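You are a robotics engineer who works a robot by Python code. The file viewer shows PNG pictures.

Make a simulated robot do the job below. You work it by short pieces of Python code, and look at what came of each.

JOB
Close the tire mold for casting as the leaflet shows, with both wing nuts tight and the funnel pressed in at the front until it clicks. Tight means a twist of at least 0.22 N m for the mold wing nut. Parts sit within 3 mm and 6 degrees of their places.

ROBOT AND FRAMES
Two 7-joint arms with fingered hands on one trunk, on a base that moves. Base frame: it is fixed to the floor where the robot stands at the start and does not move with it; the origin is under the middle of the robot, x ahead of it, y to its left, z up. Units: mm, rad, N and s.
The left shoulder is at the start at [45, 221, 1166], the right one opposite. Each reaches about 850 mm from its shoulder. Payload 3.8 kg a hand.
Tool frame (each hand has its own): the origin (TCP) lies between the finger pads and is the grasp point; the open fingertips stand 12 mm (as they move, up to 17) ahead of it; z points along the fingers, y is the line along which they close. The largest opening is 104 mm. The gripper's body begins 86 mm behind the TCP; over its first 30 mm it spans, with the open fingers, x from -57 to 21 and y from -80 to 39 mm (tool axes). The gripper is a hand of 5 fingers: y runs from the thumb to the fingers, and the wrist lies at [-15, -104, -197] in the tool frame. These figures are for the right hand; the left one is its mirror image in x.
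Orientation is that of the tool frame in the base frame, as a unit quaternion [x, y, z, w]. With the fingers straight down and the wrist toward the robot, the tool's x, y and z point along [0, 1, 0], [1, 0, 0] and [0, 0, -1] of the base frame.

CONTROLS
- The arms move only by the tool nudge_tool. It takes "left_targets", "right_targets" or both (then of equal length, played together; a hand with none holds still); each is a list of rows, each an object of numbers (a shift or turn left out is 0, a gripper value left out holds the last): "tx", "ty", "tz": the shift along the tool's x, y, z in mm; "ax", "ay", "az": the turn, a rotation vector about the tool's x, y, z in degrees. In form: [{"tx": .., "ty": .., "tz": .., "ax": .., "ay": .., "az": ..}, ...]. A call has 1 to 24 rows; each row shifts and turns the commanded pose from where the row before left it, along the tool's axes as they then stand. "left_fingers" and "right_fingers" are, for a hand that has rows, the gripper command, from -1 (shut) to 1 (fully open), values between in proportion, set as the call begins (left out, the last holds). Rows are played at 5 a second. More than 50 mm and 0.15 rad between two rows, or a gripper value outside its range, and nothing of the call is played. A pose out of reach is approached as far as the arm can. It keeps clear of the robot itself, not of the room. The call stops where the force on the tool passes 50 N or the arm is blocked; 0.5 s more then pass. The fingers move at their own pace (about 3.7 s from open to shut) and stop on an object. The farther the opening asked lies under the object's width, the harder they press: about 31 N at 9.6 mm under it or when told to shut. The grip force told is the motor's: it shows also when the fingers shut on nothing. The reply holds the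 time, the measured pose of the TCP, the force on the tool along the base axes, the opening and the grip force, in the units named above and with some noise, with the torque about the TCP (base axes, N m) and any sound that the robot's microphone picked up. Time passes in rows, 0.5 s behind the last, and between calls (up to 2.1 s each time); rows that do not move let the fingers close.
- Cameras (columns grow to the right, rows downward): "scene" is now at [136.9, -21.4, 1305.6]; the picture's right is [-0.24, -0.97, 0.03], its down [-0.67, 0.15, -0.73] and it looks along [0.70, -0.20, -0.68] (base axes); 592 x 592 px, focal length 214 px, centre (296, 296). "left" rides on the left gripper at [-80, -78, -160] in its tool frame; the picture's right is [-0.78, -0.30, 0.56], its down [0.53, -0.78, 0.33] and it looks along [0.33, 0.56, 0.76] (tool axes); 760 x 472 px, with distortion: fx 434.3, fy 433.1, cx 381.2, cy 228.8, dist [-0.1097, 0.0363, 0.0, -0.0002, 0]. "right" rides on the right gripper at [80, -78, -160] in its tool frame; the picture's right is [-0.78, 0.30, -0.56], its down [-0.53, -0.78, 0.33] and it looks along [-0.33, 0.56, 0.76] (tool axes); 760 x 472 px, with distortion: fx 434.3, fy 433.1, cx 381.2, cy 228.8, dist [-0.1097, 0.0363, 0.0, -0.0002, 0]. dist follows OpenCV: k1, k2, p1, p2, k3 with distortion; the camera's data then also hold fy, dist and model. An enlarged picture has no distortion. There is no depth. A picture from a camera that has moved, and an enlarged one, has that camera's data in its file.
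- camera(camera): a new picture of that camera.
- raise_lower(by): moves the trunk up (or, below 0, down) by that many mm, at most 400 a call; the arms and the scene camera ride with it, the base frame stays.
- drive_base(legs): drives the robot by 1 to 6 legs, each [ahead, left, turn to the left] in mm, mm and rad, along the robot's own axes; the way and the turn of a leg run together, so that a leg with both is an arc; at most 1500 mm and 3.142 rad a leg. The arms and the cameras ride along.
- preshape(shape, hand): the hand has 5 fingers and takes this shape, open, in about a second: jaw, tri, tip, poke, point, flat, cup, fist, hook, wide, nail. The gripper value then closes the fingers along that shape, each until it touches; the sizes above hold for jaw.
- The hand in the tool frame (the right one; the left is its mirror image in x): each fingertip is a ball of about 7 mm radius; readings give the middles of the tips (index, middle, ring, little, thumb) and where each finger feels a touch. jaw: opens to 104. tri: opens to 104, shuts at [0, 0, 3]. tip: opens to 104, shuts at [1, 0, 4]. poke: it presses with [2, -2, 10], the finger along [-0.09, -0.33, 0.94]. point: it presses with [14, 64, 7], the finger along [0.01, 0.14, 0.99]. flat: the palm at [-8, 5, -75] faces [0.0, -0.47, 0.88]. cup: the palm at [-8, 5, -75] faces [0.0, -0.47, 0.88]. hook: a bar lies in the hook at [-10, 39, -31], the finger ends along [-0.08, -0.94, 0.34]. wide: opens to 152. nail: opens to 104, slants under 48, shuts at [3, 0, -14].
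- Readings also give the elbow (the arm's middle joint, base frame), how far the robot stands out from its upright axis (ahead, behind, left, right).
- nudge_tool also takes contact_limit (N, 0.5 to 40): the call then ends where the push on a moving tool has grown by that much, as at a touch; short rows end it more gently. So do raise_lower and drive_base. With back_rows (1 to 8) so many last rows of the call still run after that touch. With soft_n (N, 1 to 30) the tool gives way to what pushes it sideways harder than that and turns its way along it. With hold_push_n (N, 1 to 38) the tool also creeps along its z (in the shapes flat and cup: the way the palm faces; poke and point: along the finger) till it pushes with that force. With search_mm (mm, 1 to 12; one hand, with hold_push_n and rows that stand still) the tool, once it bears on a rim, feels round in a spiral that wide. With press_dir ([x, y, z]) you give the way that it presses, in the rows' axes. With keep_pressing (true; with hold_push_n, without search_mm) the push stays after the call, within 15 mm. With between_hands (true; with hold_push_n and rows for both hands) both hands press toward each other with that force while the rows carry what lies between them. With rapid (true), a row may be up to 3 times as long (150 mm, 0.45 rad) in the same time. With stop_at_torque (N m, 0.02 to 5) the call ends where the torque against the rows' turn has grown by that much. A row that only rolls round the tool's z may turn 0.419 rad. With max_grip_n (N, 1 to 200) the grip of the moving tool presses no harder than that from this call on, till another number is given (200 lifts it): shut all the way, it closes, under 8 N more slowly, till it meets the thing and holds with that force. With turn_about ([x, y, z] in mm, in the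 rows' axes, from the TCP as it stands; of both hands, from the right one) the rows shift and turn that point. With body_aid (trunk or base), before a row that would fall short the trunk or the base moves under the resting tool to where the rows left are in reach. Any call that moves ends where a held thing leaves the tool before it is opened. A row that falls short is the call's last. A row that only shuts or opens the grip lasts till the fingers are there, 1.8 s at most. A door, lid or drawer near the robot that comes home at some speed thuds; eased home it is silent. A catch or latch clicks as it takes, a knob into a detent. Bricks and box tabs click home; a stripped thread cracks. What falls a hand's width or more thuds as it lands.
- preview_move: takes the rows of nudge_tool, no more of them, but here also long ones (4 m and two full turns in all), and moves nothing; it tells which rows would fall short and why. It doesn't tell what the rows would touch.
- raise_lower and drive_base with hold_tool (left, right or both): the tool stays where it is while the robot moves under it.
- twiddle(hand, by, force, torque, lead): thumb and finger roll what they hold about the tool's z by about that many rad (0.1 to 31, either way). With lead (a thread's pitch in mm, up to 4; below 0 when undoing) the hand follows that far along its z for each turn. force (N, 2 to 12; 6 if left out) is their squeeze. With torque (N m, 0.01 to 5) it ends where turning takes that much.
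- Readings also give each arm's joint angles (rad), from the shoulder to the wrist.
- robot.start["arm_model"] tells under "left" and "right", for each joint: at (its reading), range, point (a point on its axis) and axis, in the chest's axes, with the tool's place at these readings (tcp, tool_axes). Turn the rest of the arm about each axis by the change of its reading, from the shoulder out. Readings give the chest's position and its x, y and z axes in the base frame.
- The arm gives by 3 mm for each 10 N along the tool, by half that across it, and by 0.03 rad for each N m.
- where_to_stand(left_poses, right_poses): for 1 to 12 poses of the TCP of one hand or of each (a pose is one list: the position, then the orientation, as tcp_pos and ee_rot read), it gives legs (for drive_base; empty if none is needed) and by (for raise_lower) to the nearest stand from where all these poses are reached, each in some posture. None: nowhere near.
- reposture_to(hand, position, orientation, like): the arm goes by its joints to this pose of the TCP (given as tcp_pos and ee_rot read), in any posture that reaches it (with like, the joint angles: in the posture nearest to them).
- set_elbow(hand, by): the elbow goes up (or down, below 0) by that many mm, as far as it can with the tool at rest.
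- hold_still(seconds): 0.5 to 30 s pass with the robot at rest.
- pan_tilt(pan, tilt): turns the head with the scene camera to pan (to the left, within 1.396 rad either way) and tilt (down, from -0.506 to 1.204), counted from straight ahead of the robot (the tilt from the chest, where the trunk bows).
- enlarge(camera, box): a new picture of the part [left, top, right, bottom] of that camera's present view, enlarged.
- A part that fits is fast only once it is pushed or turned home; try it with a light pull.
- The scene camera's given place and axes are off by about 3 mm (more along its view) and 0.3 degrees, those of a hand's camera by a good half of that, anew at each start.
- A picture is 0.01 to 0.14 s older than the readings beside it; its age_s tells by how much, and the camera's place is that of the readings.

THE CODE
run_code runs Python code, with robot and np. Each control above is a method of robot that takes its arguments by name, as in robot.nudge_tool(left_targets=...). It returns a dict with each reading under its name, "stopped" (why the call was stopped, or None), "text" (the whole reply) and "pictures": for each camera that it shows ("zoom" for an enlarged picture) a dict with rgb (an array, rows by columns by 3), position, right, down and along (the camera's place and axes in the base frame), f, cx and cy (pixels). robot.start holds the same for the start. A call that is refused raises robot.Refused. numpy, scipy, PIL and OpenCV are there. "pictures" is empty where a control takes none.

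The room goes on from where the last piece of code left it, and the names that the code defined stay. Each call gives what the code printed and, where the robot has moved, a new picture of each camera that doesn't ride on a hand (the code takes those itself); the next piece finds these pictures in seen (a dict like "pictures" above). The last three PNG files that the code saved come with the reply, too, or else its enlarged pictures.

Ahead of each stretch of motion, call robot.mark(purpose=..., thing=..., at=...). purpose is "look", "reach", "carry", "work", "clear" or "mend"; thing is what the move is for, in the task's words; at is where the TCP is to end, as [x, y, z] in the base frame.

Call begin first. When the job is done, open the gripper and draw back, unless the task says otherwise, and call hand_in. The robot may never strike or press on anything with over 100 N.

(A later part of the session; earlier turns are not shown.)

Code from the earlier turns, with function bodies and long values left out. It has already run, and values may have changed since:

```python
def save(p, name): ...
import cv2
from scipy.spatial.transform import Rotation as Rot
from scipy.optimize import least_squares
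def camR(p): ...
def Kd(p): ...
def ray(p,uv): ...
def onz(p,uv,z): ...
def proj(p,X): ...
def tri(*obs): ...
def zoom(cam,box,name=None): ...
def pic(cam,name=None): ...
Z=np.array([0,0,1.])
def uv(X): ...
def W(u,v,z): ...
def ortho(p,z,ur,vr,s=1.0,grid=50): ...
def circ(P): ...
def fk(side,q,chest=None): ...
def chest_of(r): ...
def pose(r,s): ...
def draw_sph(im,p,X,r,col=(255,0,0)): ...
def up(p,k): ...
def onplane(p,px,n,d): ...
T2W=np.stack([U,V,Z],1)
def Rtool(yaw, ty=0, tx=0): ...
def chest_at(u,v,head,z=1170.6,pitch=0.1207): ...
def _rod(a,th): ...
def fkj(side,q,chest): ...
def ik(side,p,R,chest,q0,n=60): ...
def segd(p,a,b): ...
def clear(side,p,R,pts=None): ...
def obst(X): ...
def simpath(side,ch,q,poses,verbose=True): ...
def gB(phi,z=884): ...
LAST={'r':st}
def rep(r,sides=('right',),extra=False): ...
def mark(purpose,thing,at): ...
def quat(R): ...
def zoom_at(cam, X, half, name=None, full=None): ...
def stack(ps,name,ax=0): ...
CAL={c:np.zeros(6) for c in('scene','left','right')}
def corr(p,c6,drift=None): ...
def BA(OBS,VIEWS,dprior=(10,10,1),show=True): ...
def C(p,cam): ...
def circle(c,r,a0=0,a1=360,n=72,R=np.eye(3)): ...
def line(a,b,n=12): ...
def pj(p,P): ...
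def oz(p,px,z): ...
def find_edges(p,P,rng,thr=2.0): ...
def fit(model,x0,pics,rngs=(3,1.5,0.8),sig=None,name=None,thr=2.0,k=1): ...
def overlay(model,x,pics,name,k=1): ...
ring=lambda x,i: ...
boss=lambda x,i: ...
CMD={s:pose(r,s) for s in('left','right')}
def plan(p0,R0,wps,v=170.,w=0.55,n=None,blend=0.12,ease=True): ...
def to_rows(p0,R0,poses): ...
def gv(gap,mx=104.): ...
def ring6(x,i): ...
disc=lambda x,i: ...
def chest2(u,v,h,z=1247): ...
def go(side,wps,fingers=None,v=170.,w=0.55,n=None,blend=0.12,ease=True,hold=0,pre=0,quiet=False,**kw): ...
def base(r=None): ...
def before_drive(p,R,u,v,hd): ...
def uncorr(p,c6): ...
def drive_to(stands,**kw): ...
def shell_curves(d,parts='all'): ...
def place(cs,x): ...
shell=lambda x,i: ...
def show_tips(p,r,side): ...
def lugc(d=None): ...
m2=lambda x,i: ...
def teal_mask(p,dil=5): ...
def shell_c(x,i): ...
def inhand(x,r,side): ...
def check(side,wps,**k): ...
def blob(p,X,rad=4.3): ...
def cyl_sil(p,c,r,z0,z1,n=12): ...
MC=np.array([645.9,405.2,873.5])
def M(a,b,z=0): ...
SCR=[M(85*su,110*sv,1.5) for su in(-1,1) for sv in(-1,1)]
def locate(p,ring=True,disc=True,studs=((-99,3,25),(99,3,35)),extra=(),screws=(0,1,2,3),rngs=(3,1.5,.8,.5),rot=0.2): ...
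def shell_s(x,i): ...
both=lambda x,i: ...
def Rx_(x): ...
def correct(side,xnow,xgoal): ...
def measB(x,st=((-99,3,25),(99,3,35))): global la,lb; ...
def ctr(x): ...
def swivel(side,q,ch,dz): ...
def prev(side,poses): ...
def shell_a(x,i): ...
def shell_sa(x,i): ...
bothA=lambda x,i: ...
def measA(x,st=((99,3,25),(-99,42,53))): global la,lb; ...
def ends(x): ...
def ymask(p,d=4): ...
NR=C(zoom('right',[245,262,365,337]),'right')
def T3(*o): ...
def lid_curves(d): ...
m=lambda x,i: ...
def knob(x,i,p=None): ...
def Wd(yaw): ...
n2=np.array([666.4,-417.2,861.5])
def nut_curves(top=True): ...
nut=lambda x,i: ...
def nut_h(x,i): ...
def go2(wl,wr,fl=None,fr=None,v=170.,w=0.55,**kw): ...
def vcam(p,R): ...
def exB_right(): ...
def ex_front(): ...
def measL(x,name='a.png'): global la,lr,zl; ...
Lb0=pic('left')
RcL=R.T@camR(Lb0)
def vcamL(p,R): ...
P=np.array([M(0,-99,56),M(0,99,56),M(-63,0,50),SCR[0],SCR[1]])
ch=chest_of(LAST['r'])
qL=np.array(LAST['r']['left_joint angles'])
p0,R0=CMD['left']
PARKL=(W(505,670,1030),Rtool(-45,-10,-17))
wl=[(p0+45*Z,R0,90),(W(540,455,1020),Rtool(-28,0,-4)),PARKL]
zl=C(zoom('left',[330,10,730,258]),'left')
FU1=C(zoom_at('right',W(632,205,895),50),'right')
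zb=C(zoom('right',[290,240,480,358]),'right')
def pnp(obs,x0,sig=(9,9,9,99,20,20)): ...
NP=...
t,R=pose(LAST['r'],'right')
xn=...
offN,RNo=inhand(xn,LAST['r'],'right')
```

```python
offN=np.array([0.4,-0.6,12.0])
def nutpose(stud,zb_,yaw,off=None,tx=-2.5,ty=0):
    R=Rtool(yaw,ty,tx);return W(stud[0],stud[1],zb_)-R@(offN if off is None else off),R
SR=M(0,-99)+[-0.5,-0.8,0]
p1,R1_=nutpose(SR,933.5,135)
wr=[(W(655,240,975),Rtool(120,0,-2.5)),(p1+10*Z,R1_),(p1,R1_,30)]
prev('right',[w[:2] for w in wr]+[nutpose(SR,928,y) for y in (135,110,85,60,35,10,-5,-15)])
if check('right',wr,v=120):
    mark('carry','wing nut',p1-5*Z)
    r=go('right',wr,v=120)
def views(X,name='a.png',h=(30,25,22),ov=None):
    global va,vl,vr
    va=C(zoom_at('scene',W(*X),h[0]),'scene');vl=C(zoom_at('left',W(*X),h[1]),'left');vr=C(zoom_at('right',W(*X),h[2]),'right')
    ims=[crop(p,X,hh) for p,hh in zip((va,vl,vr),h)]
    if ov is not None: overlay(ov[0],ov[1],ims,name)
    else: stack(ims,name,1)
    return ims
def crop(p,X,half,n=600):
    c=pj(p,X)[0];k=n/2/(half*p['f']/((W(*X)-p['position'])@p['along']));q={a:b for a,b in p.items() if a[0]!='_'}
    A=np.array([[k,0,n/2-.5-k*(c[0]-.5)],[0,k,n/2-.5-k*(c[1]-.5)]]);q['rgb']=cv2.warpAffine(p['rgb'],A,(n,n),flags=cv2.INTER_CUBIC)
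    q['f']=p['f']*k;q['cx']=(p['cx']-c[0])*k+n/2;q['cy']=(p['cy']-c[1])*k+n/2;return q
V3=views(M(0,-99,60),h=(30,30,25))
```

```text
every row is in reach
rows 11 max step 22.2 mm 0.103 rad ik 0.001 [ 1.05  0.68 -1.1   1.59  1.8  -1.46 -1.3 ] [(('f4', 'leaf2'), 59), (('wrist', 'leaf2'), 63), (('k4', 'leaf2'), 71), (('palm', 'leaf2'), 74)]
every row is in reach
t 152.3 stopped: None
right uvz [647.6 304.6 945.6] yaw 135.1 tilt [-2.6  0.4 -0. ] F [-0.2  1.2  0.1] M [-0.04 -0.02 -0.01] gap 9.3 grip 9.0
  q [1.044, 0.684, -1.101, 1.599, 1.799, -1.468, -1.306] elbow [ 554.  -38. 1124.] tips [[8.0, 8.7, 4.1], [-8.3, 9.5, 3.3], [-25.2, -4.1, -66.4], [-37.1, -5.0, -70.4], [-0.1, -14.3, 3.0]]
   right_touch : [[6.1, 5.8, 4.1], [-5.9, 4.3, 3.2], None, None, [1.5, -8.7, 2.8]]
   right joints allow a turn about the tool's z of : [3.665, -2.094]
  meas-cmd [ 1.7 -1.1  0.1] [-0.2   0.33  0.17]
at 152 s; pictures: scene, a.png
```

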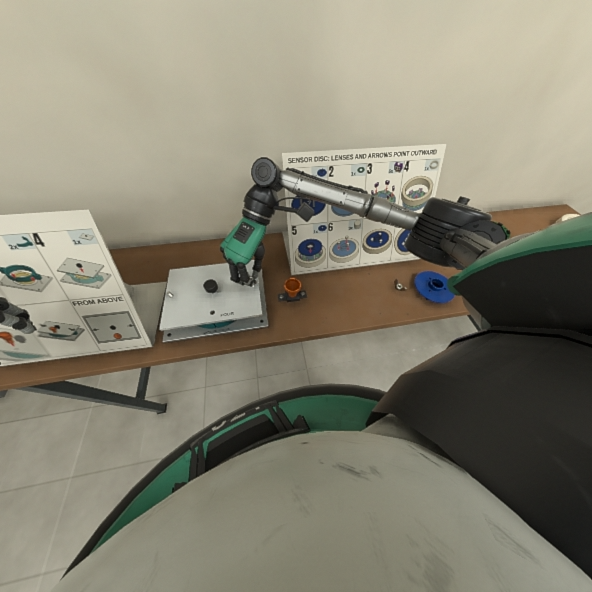

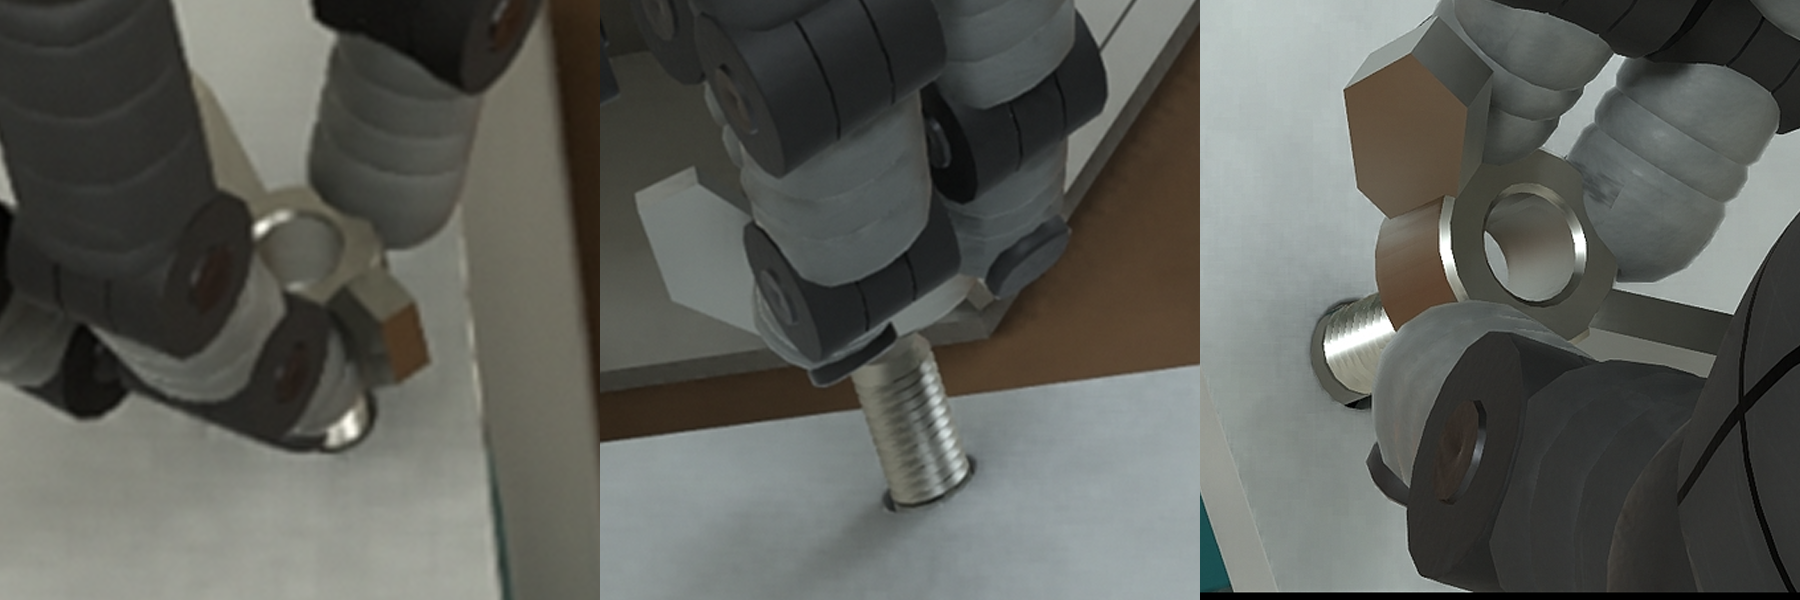

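```python
print(T3((V3[0],(300,250)),(V3[2],(335,244))))
print(T3((V3[0],(335,413)),(V3[1],(330,484)),(V3[2],(152,353))))
for i,px in enumerate([(335,413),(330,484),(152,353)]): print(oz(V3[i],px,913.5))
for i,px in [(0,(300,250)),(2,(335,244))]: print(oz(V3[i],px,944))
stack(V3,'a.png',1)
```

```text
(array([643.47, 304.35, 944.35]), [0.54, 0.54])
(array([647.64, 305.43, 911.97]), [0.26, 2.03, 2.21])
[646.62 305.54 913.5 ]
[648.4  307.77 913.5 ]
[645.81 303.09 913.5 ]
[644.24 304.78 944.  ]
[643.19 304.03 944.  ]
at 152 s; pictures: a.png
```

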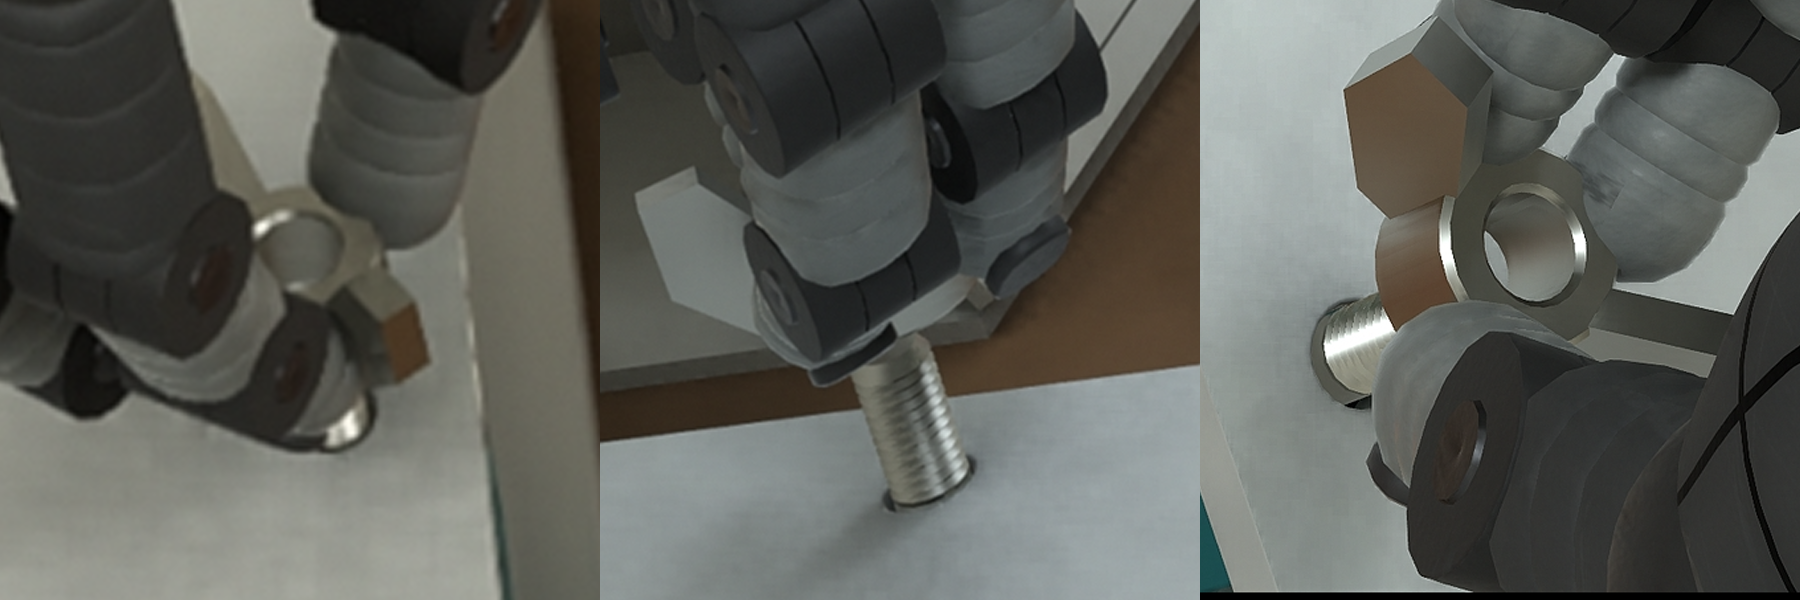

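```python
r=LAST['r'];t,R=pose(r,'right')
nb=uv(t+R@offN);print(uv(t),nb,r['right_fingertips'])
def both(x,i):
    p=V3[i];c=x[6:8]
    return place(nut_curves()+[circle([0,0,0],8,n=24)],x[:6])+cyl_sil(p,c,4,913.5,929.5)+[circle([*c,913.5],4.8,n=24),circle([*c,929.5],3.5,n=12)]
overlay(both,[*nb,45,0,0,646.25,306.2],V3,'a.png')
print([ (uv(p['position']).round(1)) for p in V3])
```

```text
[647.63 304.6  945.6 ] [647.34 304.22 933.59] [[8.0, 8.7, 4.1], [-8.3, 9.5, 3.3], [-25.2, -4.1, -66.4], [-37.1, -5.0, -70.4], [-0.1, -14.3, 3.0]]
[array([ 313.7,  263.8, 1362.2]), array([ 379.9,  716.4, 1177.4]), array([ 647.2,  189.4, 1105. ])]
at 152 s; pictures: a.png
```

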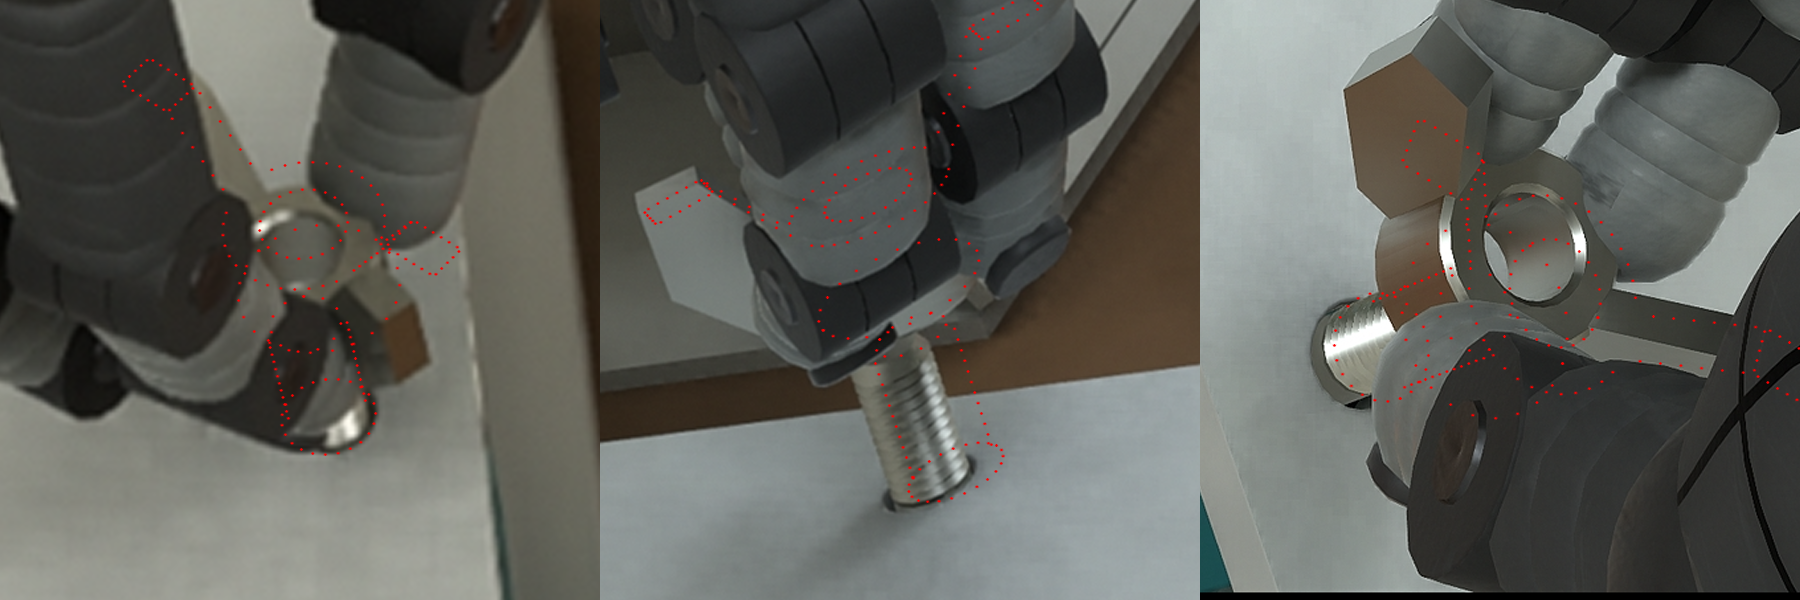

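```python
p=V3[2]
# near wing taken as +x of the nut
obs=[(p,(20,2,19.7),(205,48)),(p,(20,-2,19.7),(238,15)),(p,(14,-2,19.7),(293,70)),(p,(14,2,19.7),(268,107)),(p,(20,2,10.6),(145,88)),(p,(12,2,1),(157,185)),(p,(0,0,10.5),(335,244)),(p,(-7.7,2,10.6),(388,327)),(p,(-7.7,-2,10.6),(412,288))]
xn=pnp(obs,[*nb,225,0,0]);o,Rr=inhand(xn,r,'right');print(o,np.degrees(Rot.from_matrix(Rr@np.diag([1,-1,-1])).as_rotvec()))
overlay(both,[*xn,646.25,306.2],V3,'a.png')
```

```text
pnp [643.03 302.67 934.98 210.61  -1.91   0.48] [0.4  0.12 0.18 0.23 0.32 0.18 0.11 0.15 0.13]
[ 4.54  1.42 10.72] [ 3.75  0.86 14.59]
at 152 s; pictures: a.png
```

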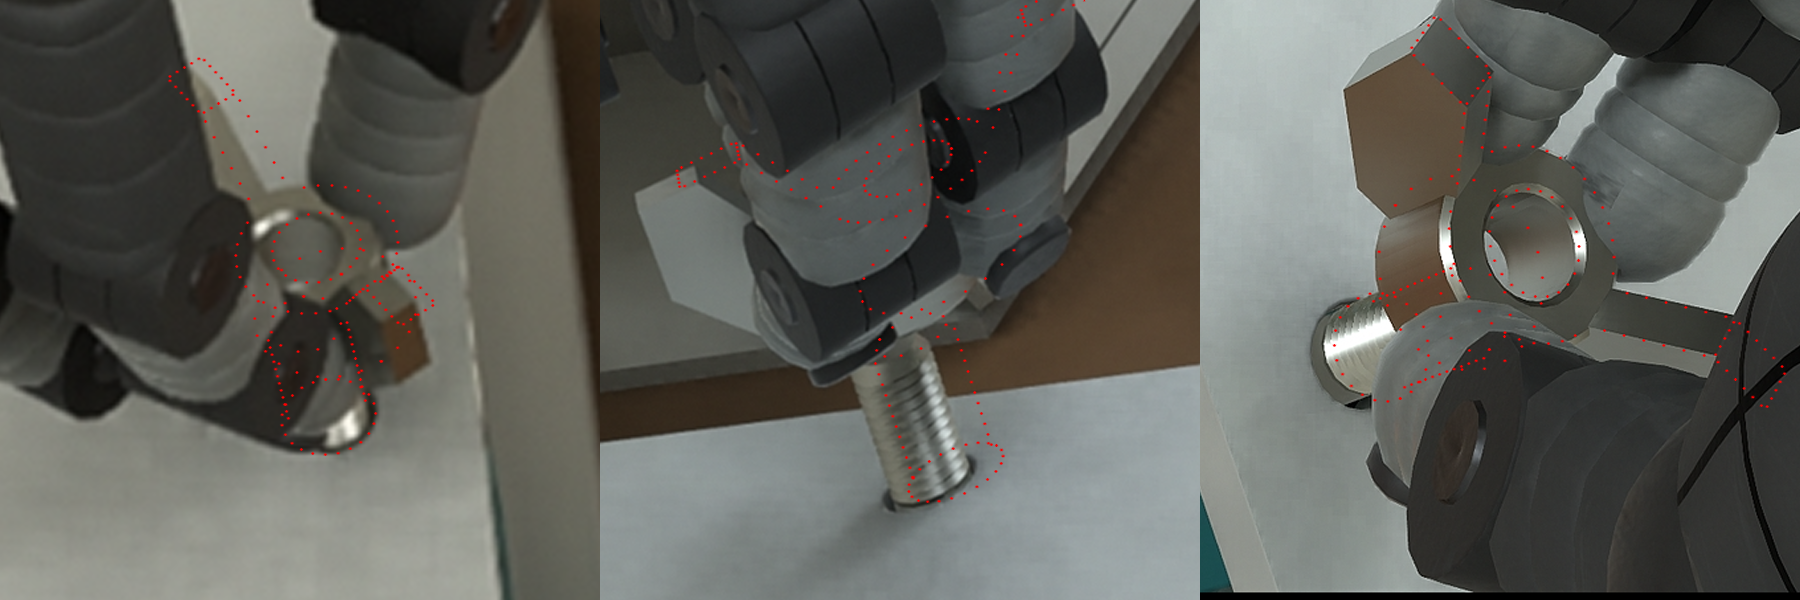

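```python
V4=views(M(0,-99,64),h=(36,36,36))
tips=[uv(t+R@np.array(x)) for x in r['right_fingertips']]
def tm(x,i):
    p=V4[i];Rc=T2W.T@np.stack([p['right'],p['down'],p['along']],1)
    return [circle(tips[k],7,R=Rc,n=30) for k in (0,1,4)]+place(nut_curves(),xn)
overlay(tm,[0],V4,'a.png')
print(r['text'])
print(R.T@(V4[2]['position']-t), R.T@(V3[2]['position']-t))
```

```text
time_s: 152.3
left_tcp_pos: [661.4, 517.3, 1033.7]
left_ee_rot: [0.949, 0.266, -0.046, 0.163]
left_ft_force: [-0.2, 0.9, -0.1]
left_moment: [0.04, 0.0, 0.06]
left_finger_gap: 52.4
left_gripper_force: 0.1
left_shape: tri
left_fingertips: [[-9.3, 32.9, 4.0], [8.7, 33.2, 2.8], [25.1, -7.2, -56.1], [35.9, -9.3, -61.8], [0.2, -34.0, 3.1]]
left_joint angles: [0.988, 1.716, -1.159, 1.936, 2.543, -0.927, -1.176]
left_elbow: [303.4, 719.1, 1263.1]
right_tcp_pos: [704.4, 126.6, 945.6]
right_ee_rot: [-0.26, 0.965, 0.021, -0.009]
right_ft_force: [0.1, 1.2, 0.1]
right_moment: [-0.04, -0.01, -0.01]
right_finger_gap: 9.3
right_gripper_force: 9.0
right_shape: tri
right_fingertips: [[8.0, 8.7, 4.1], [-8.3, 9.5, 3.3], [-25.2, -4.1, -66.4], [-37.1, -5.0, -70.4], [-0.1, -14.3, 3.0]]
right_touch: [[6.1, 5.8, 4.1], [-5.9, 4.3, 3.2], -, -, [1.5, -8.7, 2.8]]
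right_joint angles: [1.044, 0.684, -1.101, 1.599, 1.799, -1.468, -1.306]
right_elbow: [524.8, -180.4, 1123.6]
right joints allow a turn about the tool's z of: [3.665, -2.094]
trunk travel left (down, up): [-318.0, 138.0]
robot x, y, heading: [286.9, 200.5, 0.005]
stands out: [546.0, 362.0, 573.0, 463.0]
chest position: [270.4, 204.1, 1247.0]
chest axes: [[0.9986, 0.0071, -0.0521], [-0.0071, 1.0, -0.0001], [0.0521, 0.0004, 0.9986]]
head pan, tilt: [-0.45, 0.949]
[  83.03  -73.63 -162.36] [  83.03  -73.63 -162.36]
at 152 s; pictures: a.png
```

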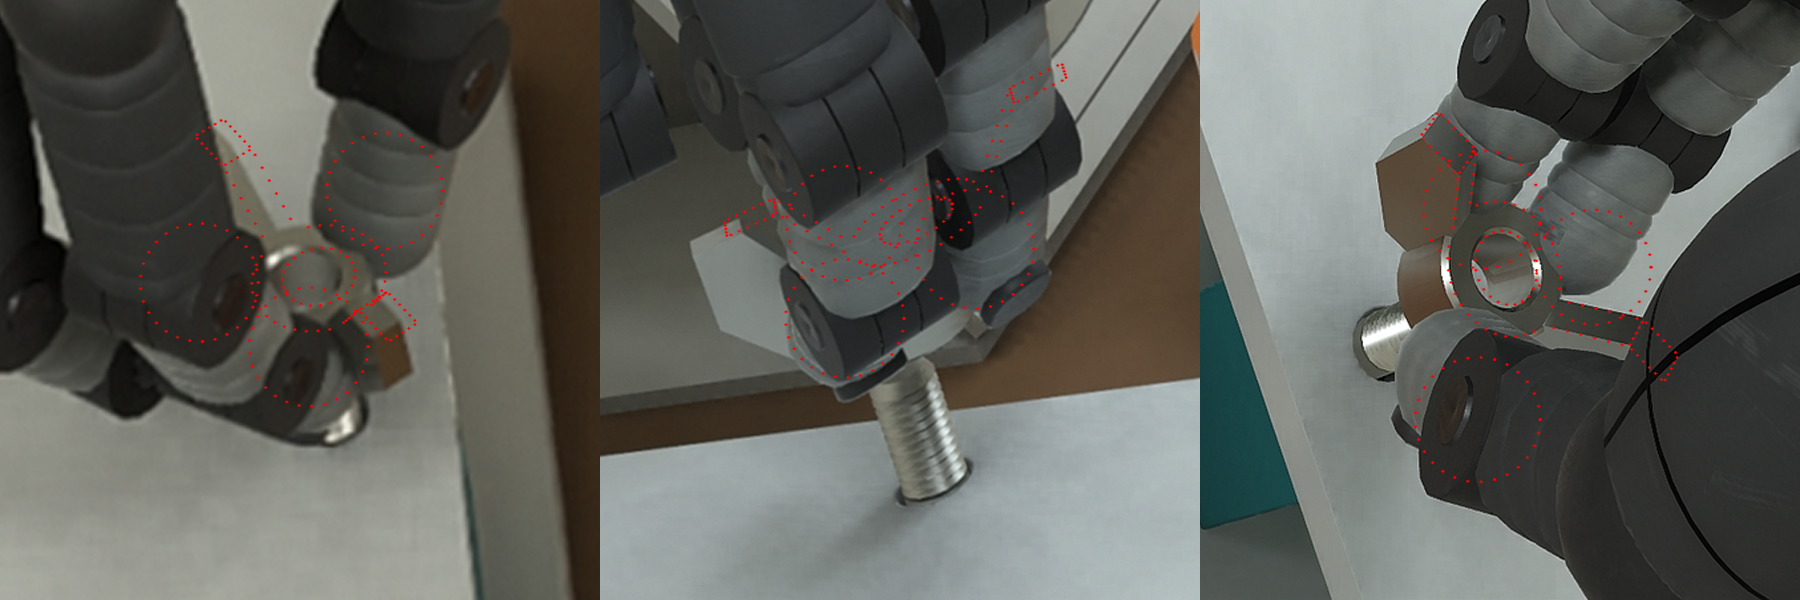

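```python
rr=robot.camera(camera='right');print(rr['text'][:1500]);print(CAL)
p=rr['pictures']['right'];print({k:v for k,v in p.items() if k!='rgb'})
print(R.T@(np.array(p['position'])-t))
```

```text
taken
{'scene': array([ 0.47,  3.89,  2.29, -0.07, -0.08, -0.41]), 'left': array([ 0.26,  0.84,  0.53, -0.07, -0.  , -0.21]), 'right': array([ 2.82, -2.83, -2.24, -0.07, -0.04, -0.17])}
{'position': array([ 675. ,   14.1, 1100.7]), 'right': array([0.54, 0.62, 0.56]), 'down': array([ 0.84, -0.39, -0.37]), 'along': array([-0.01,  0.68, -0.74]), 'f': 434.3, 'cx': 381.2, 'cy': 228.8, 'fy': 433.1, 'dist': array([-0.11,  0.04,  0.  , -0.  ,  0.  ]), 'model': 'radial', 'age_s': 0.021}
[  82.95  -75.41 -158.14]
at 152 s; pictures: none, as the robot has not moved
```

```python
r=rep(robot.hold_still(seconds=0.5),extra=True);t,R=pose(r,'right');print(uv(t-CMD['right'][0]),r['right_touch'])
p=robot.camera(camera='right')['pictures']['right'];print(R.T@(np.array(p['position'])-t))
V4=views(M(0,-99,64),h=(30,30,30))
tips=[uv(t+R@np.array(x)) for x in r['right_fingertips']]
overlay(tm,[0],V4,'a.png')
```

```text
t 152.8 stopped: None
right uvz [647.6 304.5 945.6] yaw 135.1 tilt [-2.6  0.4 -0. ] F [ 1.1  0.5 -1. ] M [-0.03  0.   -0.01] gap 9.3 grip 8.7
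  q [1.042, 0.684, -1.101, 1.599, 1.799, -1.466, -1.306] elbow [ 551.  -39. 1124.] tips [[8.0, 8.7, 4.1], [-8.3, 9.5, 3.3], [-25.2, -4.1, -66.4], [-37.1, -5.0, -70.4], [-0.1, -14.3, 3.0]]
   left_mean force : [0.17, 0.13, -0.09]
   right_mean force : [0.11, 0.0, -0.14]
   right_touch : [[5.0, 6.1, 4.5], [-6.0, 4.9, 3.4], None, None, [1.0, -9.9, 2.3]]
base [286.9, 200.5, 0.005] chest [ 208.34  267.23 1247.  ] [[0.9986, 0.0071, -0.0521], [-0.0071, 1.0, -0.0001], [0.0521, 0.0004, 0.9986]] [-318.0, 138.0]
[ 1.59 -1.26  0.09] [[5.0, 6.1, 4.5], [-6.0, 4.9, 3.4], None, None, [1.0, -9.9, 2.3]]
[  82.95  -75.41 -158.24]
at 153 s; pictures: scene, a.png
```

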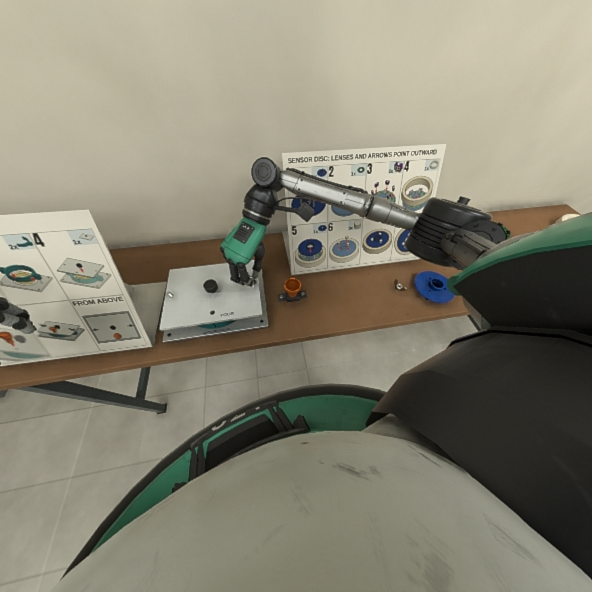

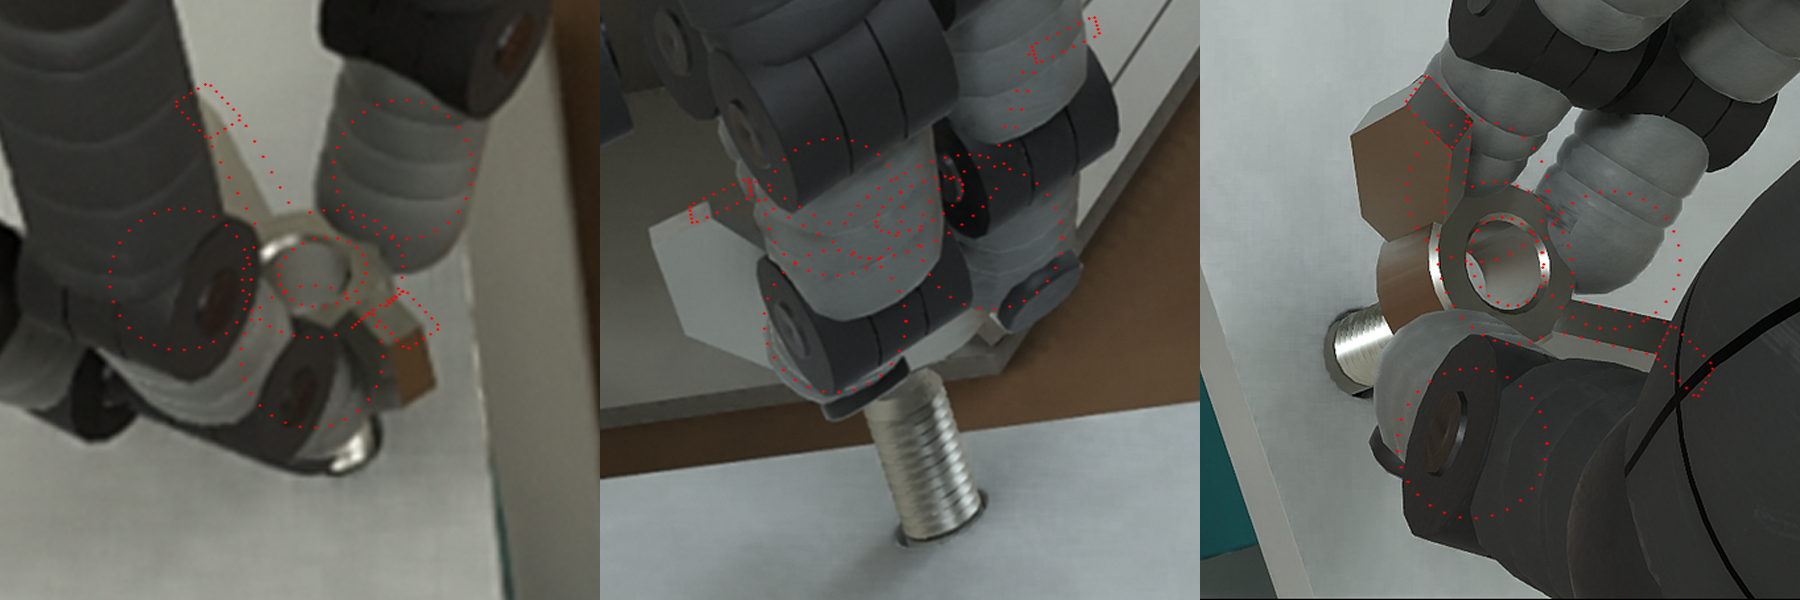

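```python
s=robot.start;print(s['pictures'].keys())
for sd in('left','right'):
    if sd in s['pictures']:
        t0,R0=pose(s,sd);p0=s['pictures'][sd];print(sd,R0.T@(np.array(p0['position'])-t0),(R0.T@camR(p0)).round(4).tolist())
for sd in('left','right'):
    t0,R0=pose(r,sd);p0=robot.camera(camera=sd)['pictures'][sd];print(sd,R0.T@(np.array(p0['position'])-t0),(R0.T@camR(p0)).round(4).tolist())
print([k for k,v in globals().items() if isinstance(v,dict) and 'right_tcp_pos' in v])
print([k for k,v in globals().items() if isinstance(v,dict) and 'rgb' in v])
```

```text
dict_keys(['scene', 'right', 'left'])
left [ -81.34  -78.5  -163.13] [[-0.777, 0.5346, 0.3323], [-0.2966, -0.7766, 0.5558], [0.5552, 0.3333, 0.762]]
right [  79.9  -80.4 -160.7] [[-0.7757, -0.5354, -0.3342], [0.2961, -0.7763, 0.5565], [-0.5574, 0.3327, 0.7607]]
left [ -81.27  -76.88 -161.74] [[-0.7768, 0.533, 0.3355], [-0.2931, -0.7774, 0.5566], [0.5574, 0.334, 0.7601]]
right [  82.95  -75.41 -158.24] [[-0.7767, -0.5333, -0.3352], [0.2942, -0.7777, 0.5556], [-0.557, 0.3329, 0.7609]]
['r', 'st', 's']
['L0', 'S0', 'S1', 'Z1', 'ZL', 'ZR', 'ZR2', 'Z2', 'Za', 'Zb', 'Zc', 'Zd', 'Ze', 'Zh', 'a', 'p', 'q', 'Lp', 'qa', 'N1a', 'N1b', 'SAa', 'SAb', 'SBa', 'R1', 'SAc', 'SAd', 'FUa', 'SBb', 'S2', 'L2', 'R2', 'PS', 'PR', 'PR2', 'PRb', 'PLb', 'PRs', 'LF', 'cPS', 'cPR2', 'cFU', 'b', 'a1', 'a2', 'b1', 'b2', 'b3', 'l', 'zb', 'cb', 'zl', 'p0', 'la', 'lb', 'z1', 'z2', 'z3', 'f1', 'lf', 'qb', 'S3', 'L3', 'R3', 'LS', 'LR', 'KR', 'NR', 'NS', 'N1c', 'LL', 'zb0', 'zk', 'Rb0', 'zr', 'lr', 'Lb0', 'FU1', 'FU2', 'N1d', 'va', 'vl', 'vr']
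at 153 s; pictures: none, as the robot has not moved
```

```python
SR0=np.array([646.25,306.2,913.5])
def reg(p,px,X):
    o,v=ray(p,px);Xb=W(*X);d=(Xb-o)-v*((Xb-o)@v);q=dict(p);q['position']=np.array(p['position'])+d;print('reg',uv(d).round(2));return q
Q=[reg(V3[0],(331,411),SR0),reg(V3[1],(330,484),SR0),reg(V3[2],(156,352),SR0)]
p=Q[2]
obs=[(p,(20,2,19.7),(205,48)),(p,(20,-2,19.7),(238,15)),(p,(14,-2,19.7),(293,70)),(p,(14,2,19.7),(268,107)),(p,(20,2,10.6),(145,88)),(p,(12,2,1),(157,185)),(p,(0,0,10.5),(335,244)),(p,(-7.7,2,10.6),(388,327)),(p,(-7.7,-2,10.6),(412,288)),
 (Q[0],(0,0,10.5),(300,250)),(Q[1],(-20,2,19.7),(36,193)),(Q[1],(-14,2,19.7),(95,167)),(Q[1],(-20,-2,10.6),(71,300))]
xn=pnp(obs,xn)
V3b=V3;V3=Q;overlay(both,[*xn,646.25,306.2],Q,'a.png');V3=V3b
```

```text
reg [-0.46  0.3  -0.31]
reg [-2.21 -1.49  0.06]
reg [0.4  1.99 1.18]
pnp [643.34 305.22 935.09 210.25  -2.03   0.38] [0.33 0.18 0.28 0.34 0.35 0.23 0.23 0.11 0.22 1.11 0.37 0.24 0.49]
at 153 s; pictures: a.png
```

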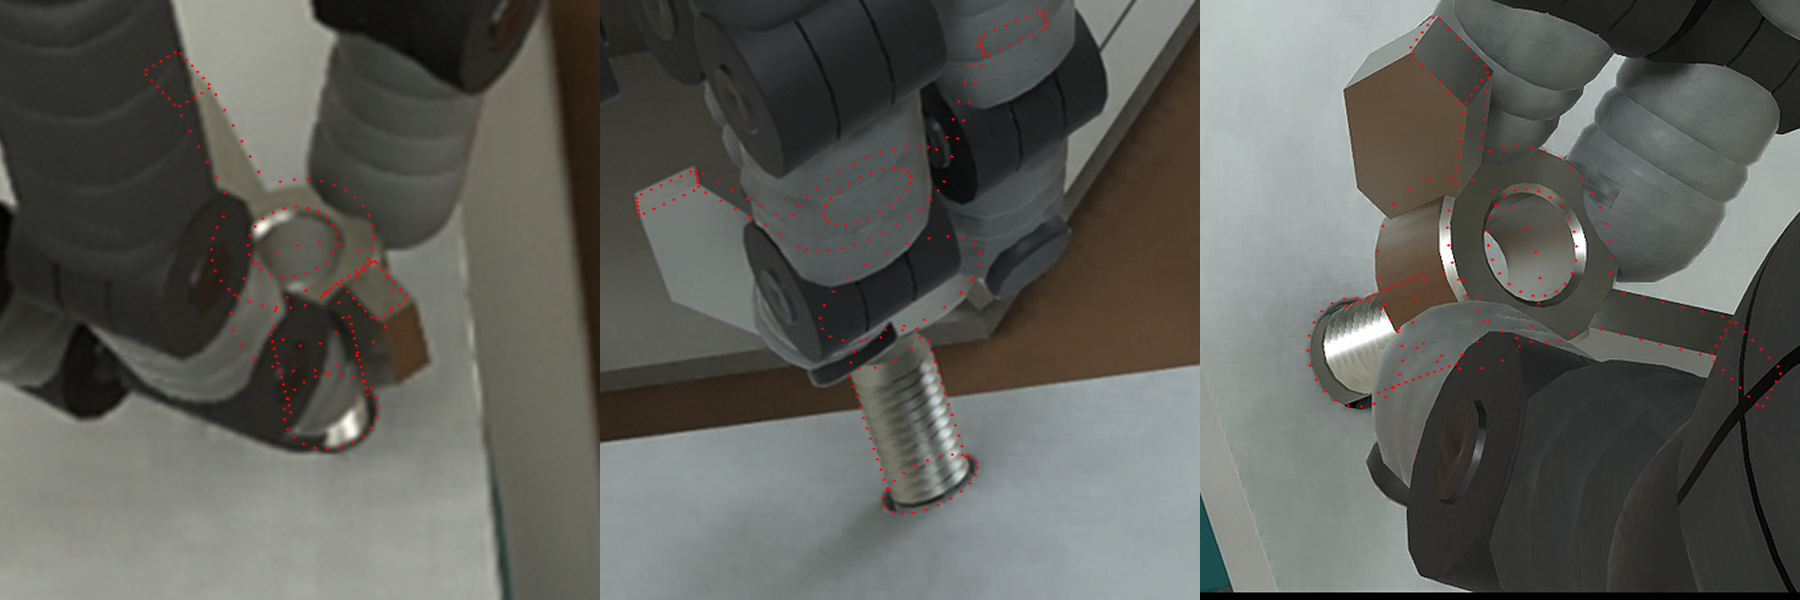

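```python
pg,Rg=correct('right',xn,[646.25,306.2,931.5,xn[3],0,0])
mark('carry','wing nut',pg-np.array([0,0,3.]))
r=go('right',[(pg,Rg)],v=15)
def camtool(r,side='right'):
    t0,R0=pose(r,side);p0=robot.camera(camera=side)['pictures'][side];return R0.T@(np.array(p0['position'])-t0)
print(camtool(r))
V5=views(M(0,-99,60),h=(30,30,25))
```

```text
t 153.8 stopped: None
right uvz [648.1 304.2 941.9] yaw 135.3 tilt [-3.8 -1.4  0. ] F [-0.3  0.2 -0.1] M [-0.01  0.01  0.  ] gap 9.0 grip 8.7
  q [1.023, 0.691, -1.087, 1.59, 1.806, -1.447, -1.347] elbow [ 550.  -44. 1120.] tips [[8.0, 8.7, 4.1], [-8.3, 9.5, 3.3], [-25.2, -4.1, -66.4], [-37.1, -5.0, -70.4], [-0.1, -14.3, 3.0]]
   right_touch : [[5.1, 5.7, 4.2], [-5.5, 5.2, 3.1], None, None, [0.5, -9.3, 2.8]]
   right joints allow a turn about the tool's z of : [3.84, -2.094]
  meas-cmd [-0.8 -2.2 -0.1] [-0.14  0.32  0.24]
[  80.36  -78.7  -158.81]
at 154 s; pictures: scene, a.png
```

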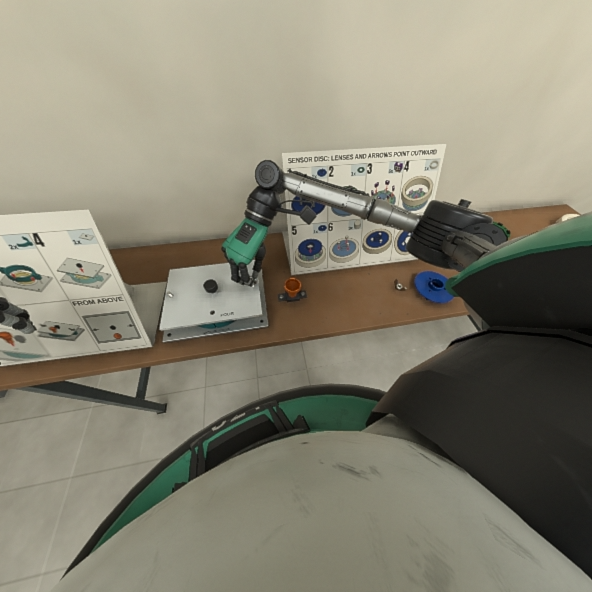

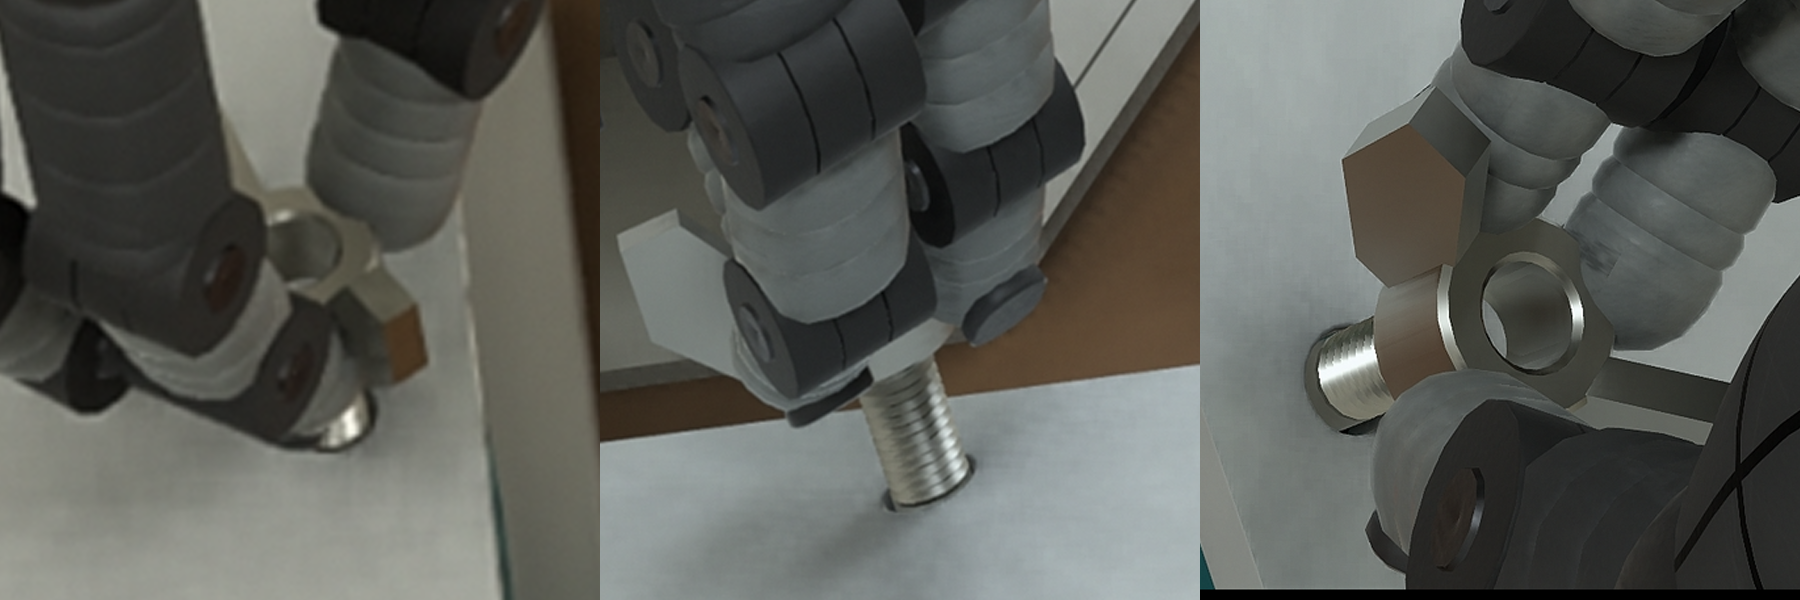

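```python
Q=[reg(V5[0],(331,411),SR0),reg(V5[1],(330,484),SR0),reg(V5[2],(150,378),SR0)]
p=Q[2]
obs=[(p,(20,2,19.7),(205,123)),(p,(20,-2,19.7),(235,86)),(p,(14,-2,19.7),(291,140)),(p,(14,2,19.7),(265,179)),(p,(20,2,10.6),(142,161)),(p,(12,2,1),(154,255)),(p,(0,0,10.5),(332,312)),(p,(-7.7,2,10.6),(386,397)),(p,(-7.7,-2,10.6),(408,357)),
 (Q[0],(0,0,10.5),(298,247)),(Q[1],(-20,2,19.7),(17,235)),(Q[1],(-14,2,19.7),(76,208)),(Q[1],(-20,-2,10.6),(53,345))]
xn=pnp(obs,xn)
V3=Q;overlay(both,[*xn,646.25,306.2],Q,'a.png')
```

```text
reg [-0.46  0.3  -0.31]
reg [-2.21 -1.49  0.06]
reg [-1.36  2.33  1.54]
pnp [646.71 305.93 930.99 211.12  -0.82  -0.01] [0.29 0.22 0.34 0.17 0.41 0.25 0.2  0.34 0.22 0.87 0.41 0.45 0.87]
at 154 s; pictures: a.png
```

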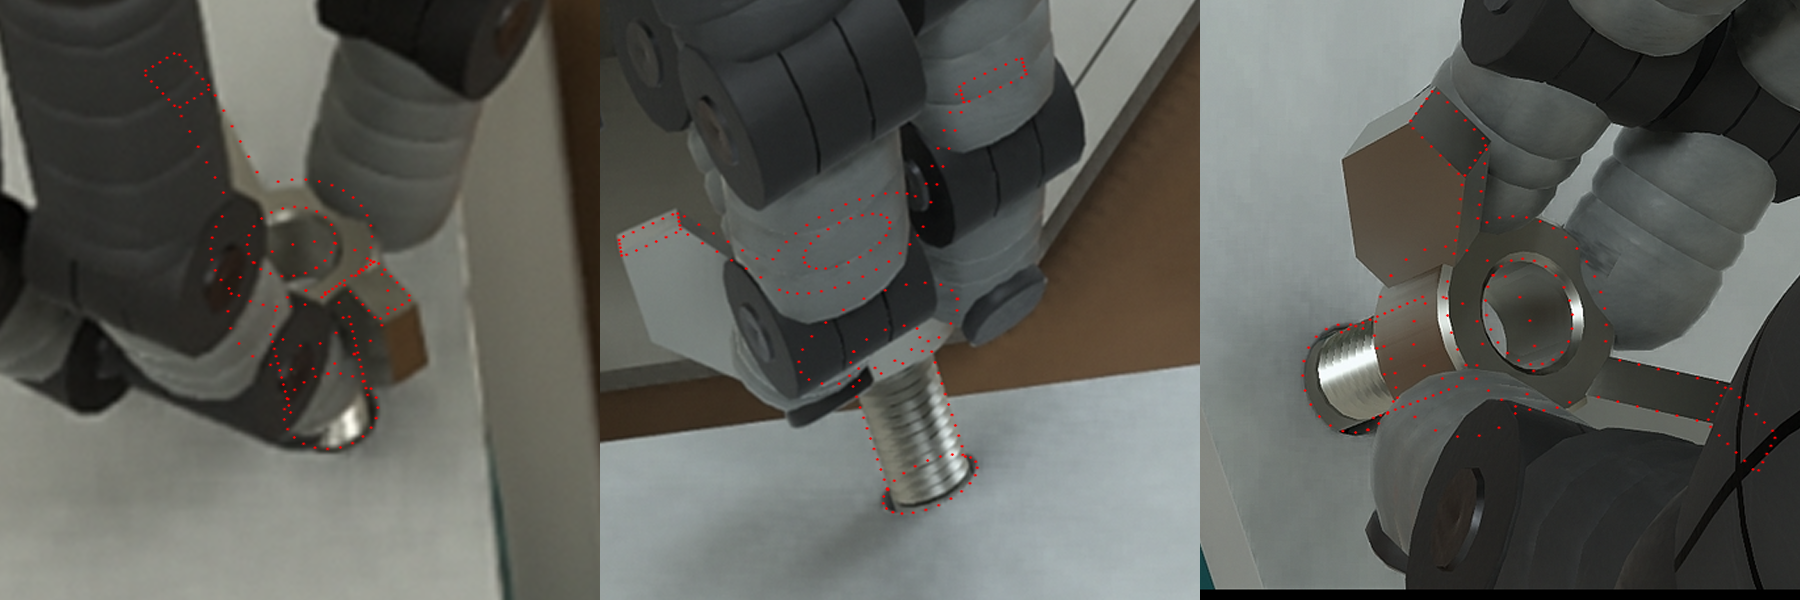

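```python
offN=np.array([0.3,-1.6,12.])
p0,R0=CMD['right'];p1=p0+W(-0.7,0.4,-0.5);p2=p1+W(0,0,-6)
C0=(p1.copy(),R0.copy())
r=go('right',[(p1,R0),(p2,R0)],v=4,ease=False,contact_limit=3)
print(camtool(r),uv(CMD['right'][0]))
V5=views(M(0,-99,60),h=(30,30,25))
```

```text
t 155.8 stopped: None
right uvz [648.5 305.8 936.1] yaw 135.3 tilt [-3.8 -1.4  0. ] F [-0.  -0.6  0. ] M [-0.    0.01  0.  ] gap 8.3 grip 8.6
  q [1.016, 0.688, -1.091, 1.587, 1.799, -1.438, -1.353] elbow [ 550.  -38. 1118.] tips [[8.0, 8.7, 4.1], [-8.3, 9.5, 3.3], [-25.2, -4.1, -66.4], [-37.1, -5.0, -70.4], [-0.1, -14.3, 3.0]]
   right_touch : [[4.6, 6.1, 4.4], [-6.3, 5.8, 2.5], None, None, [0.1, -10.2, 3.4]]
   right joints allow a turn about the tool's z of : [2.793, -2.094]
  meas-cmd [ 0.3 -1.   0.6] [-0.14  0.32  0.24]
[  81.44  -77.57 -159.27] [648.12 306.75 935.46]
at 156 s; pictures: scene, a.png
```

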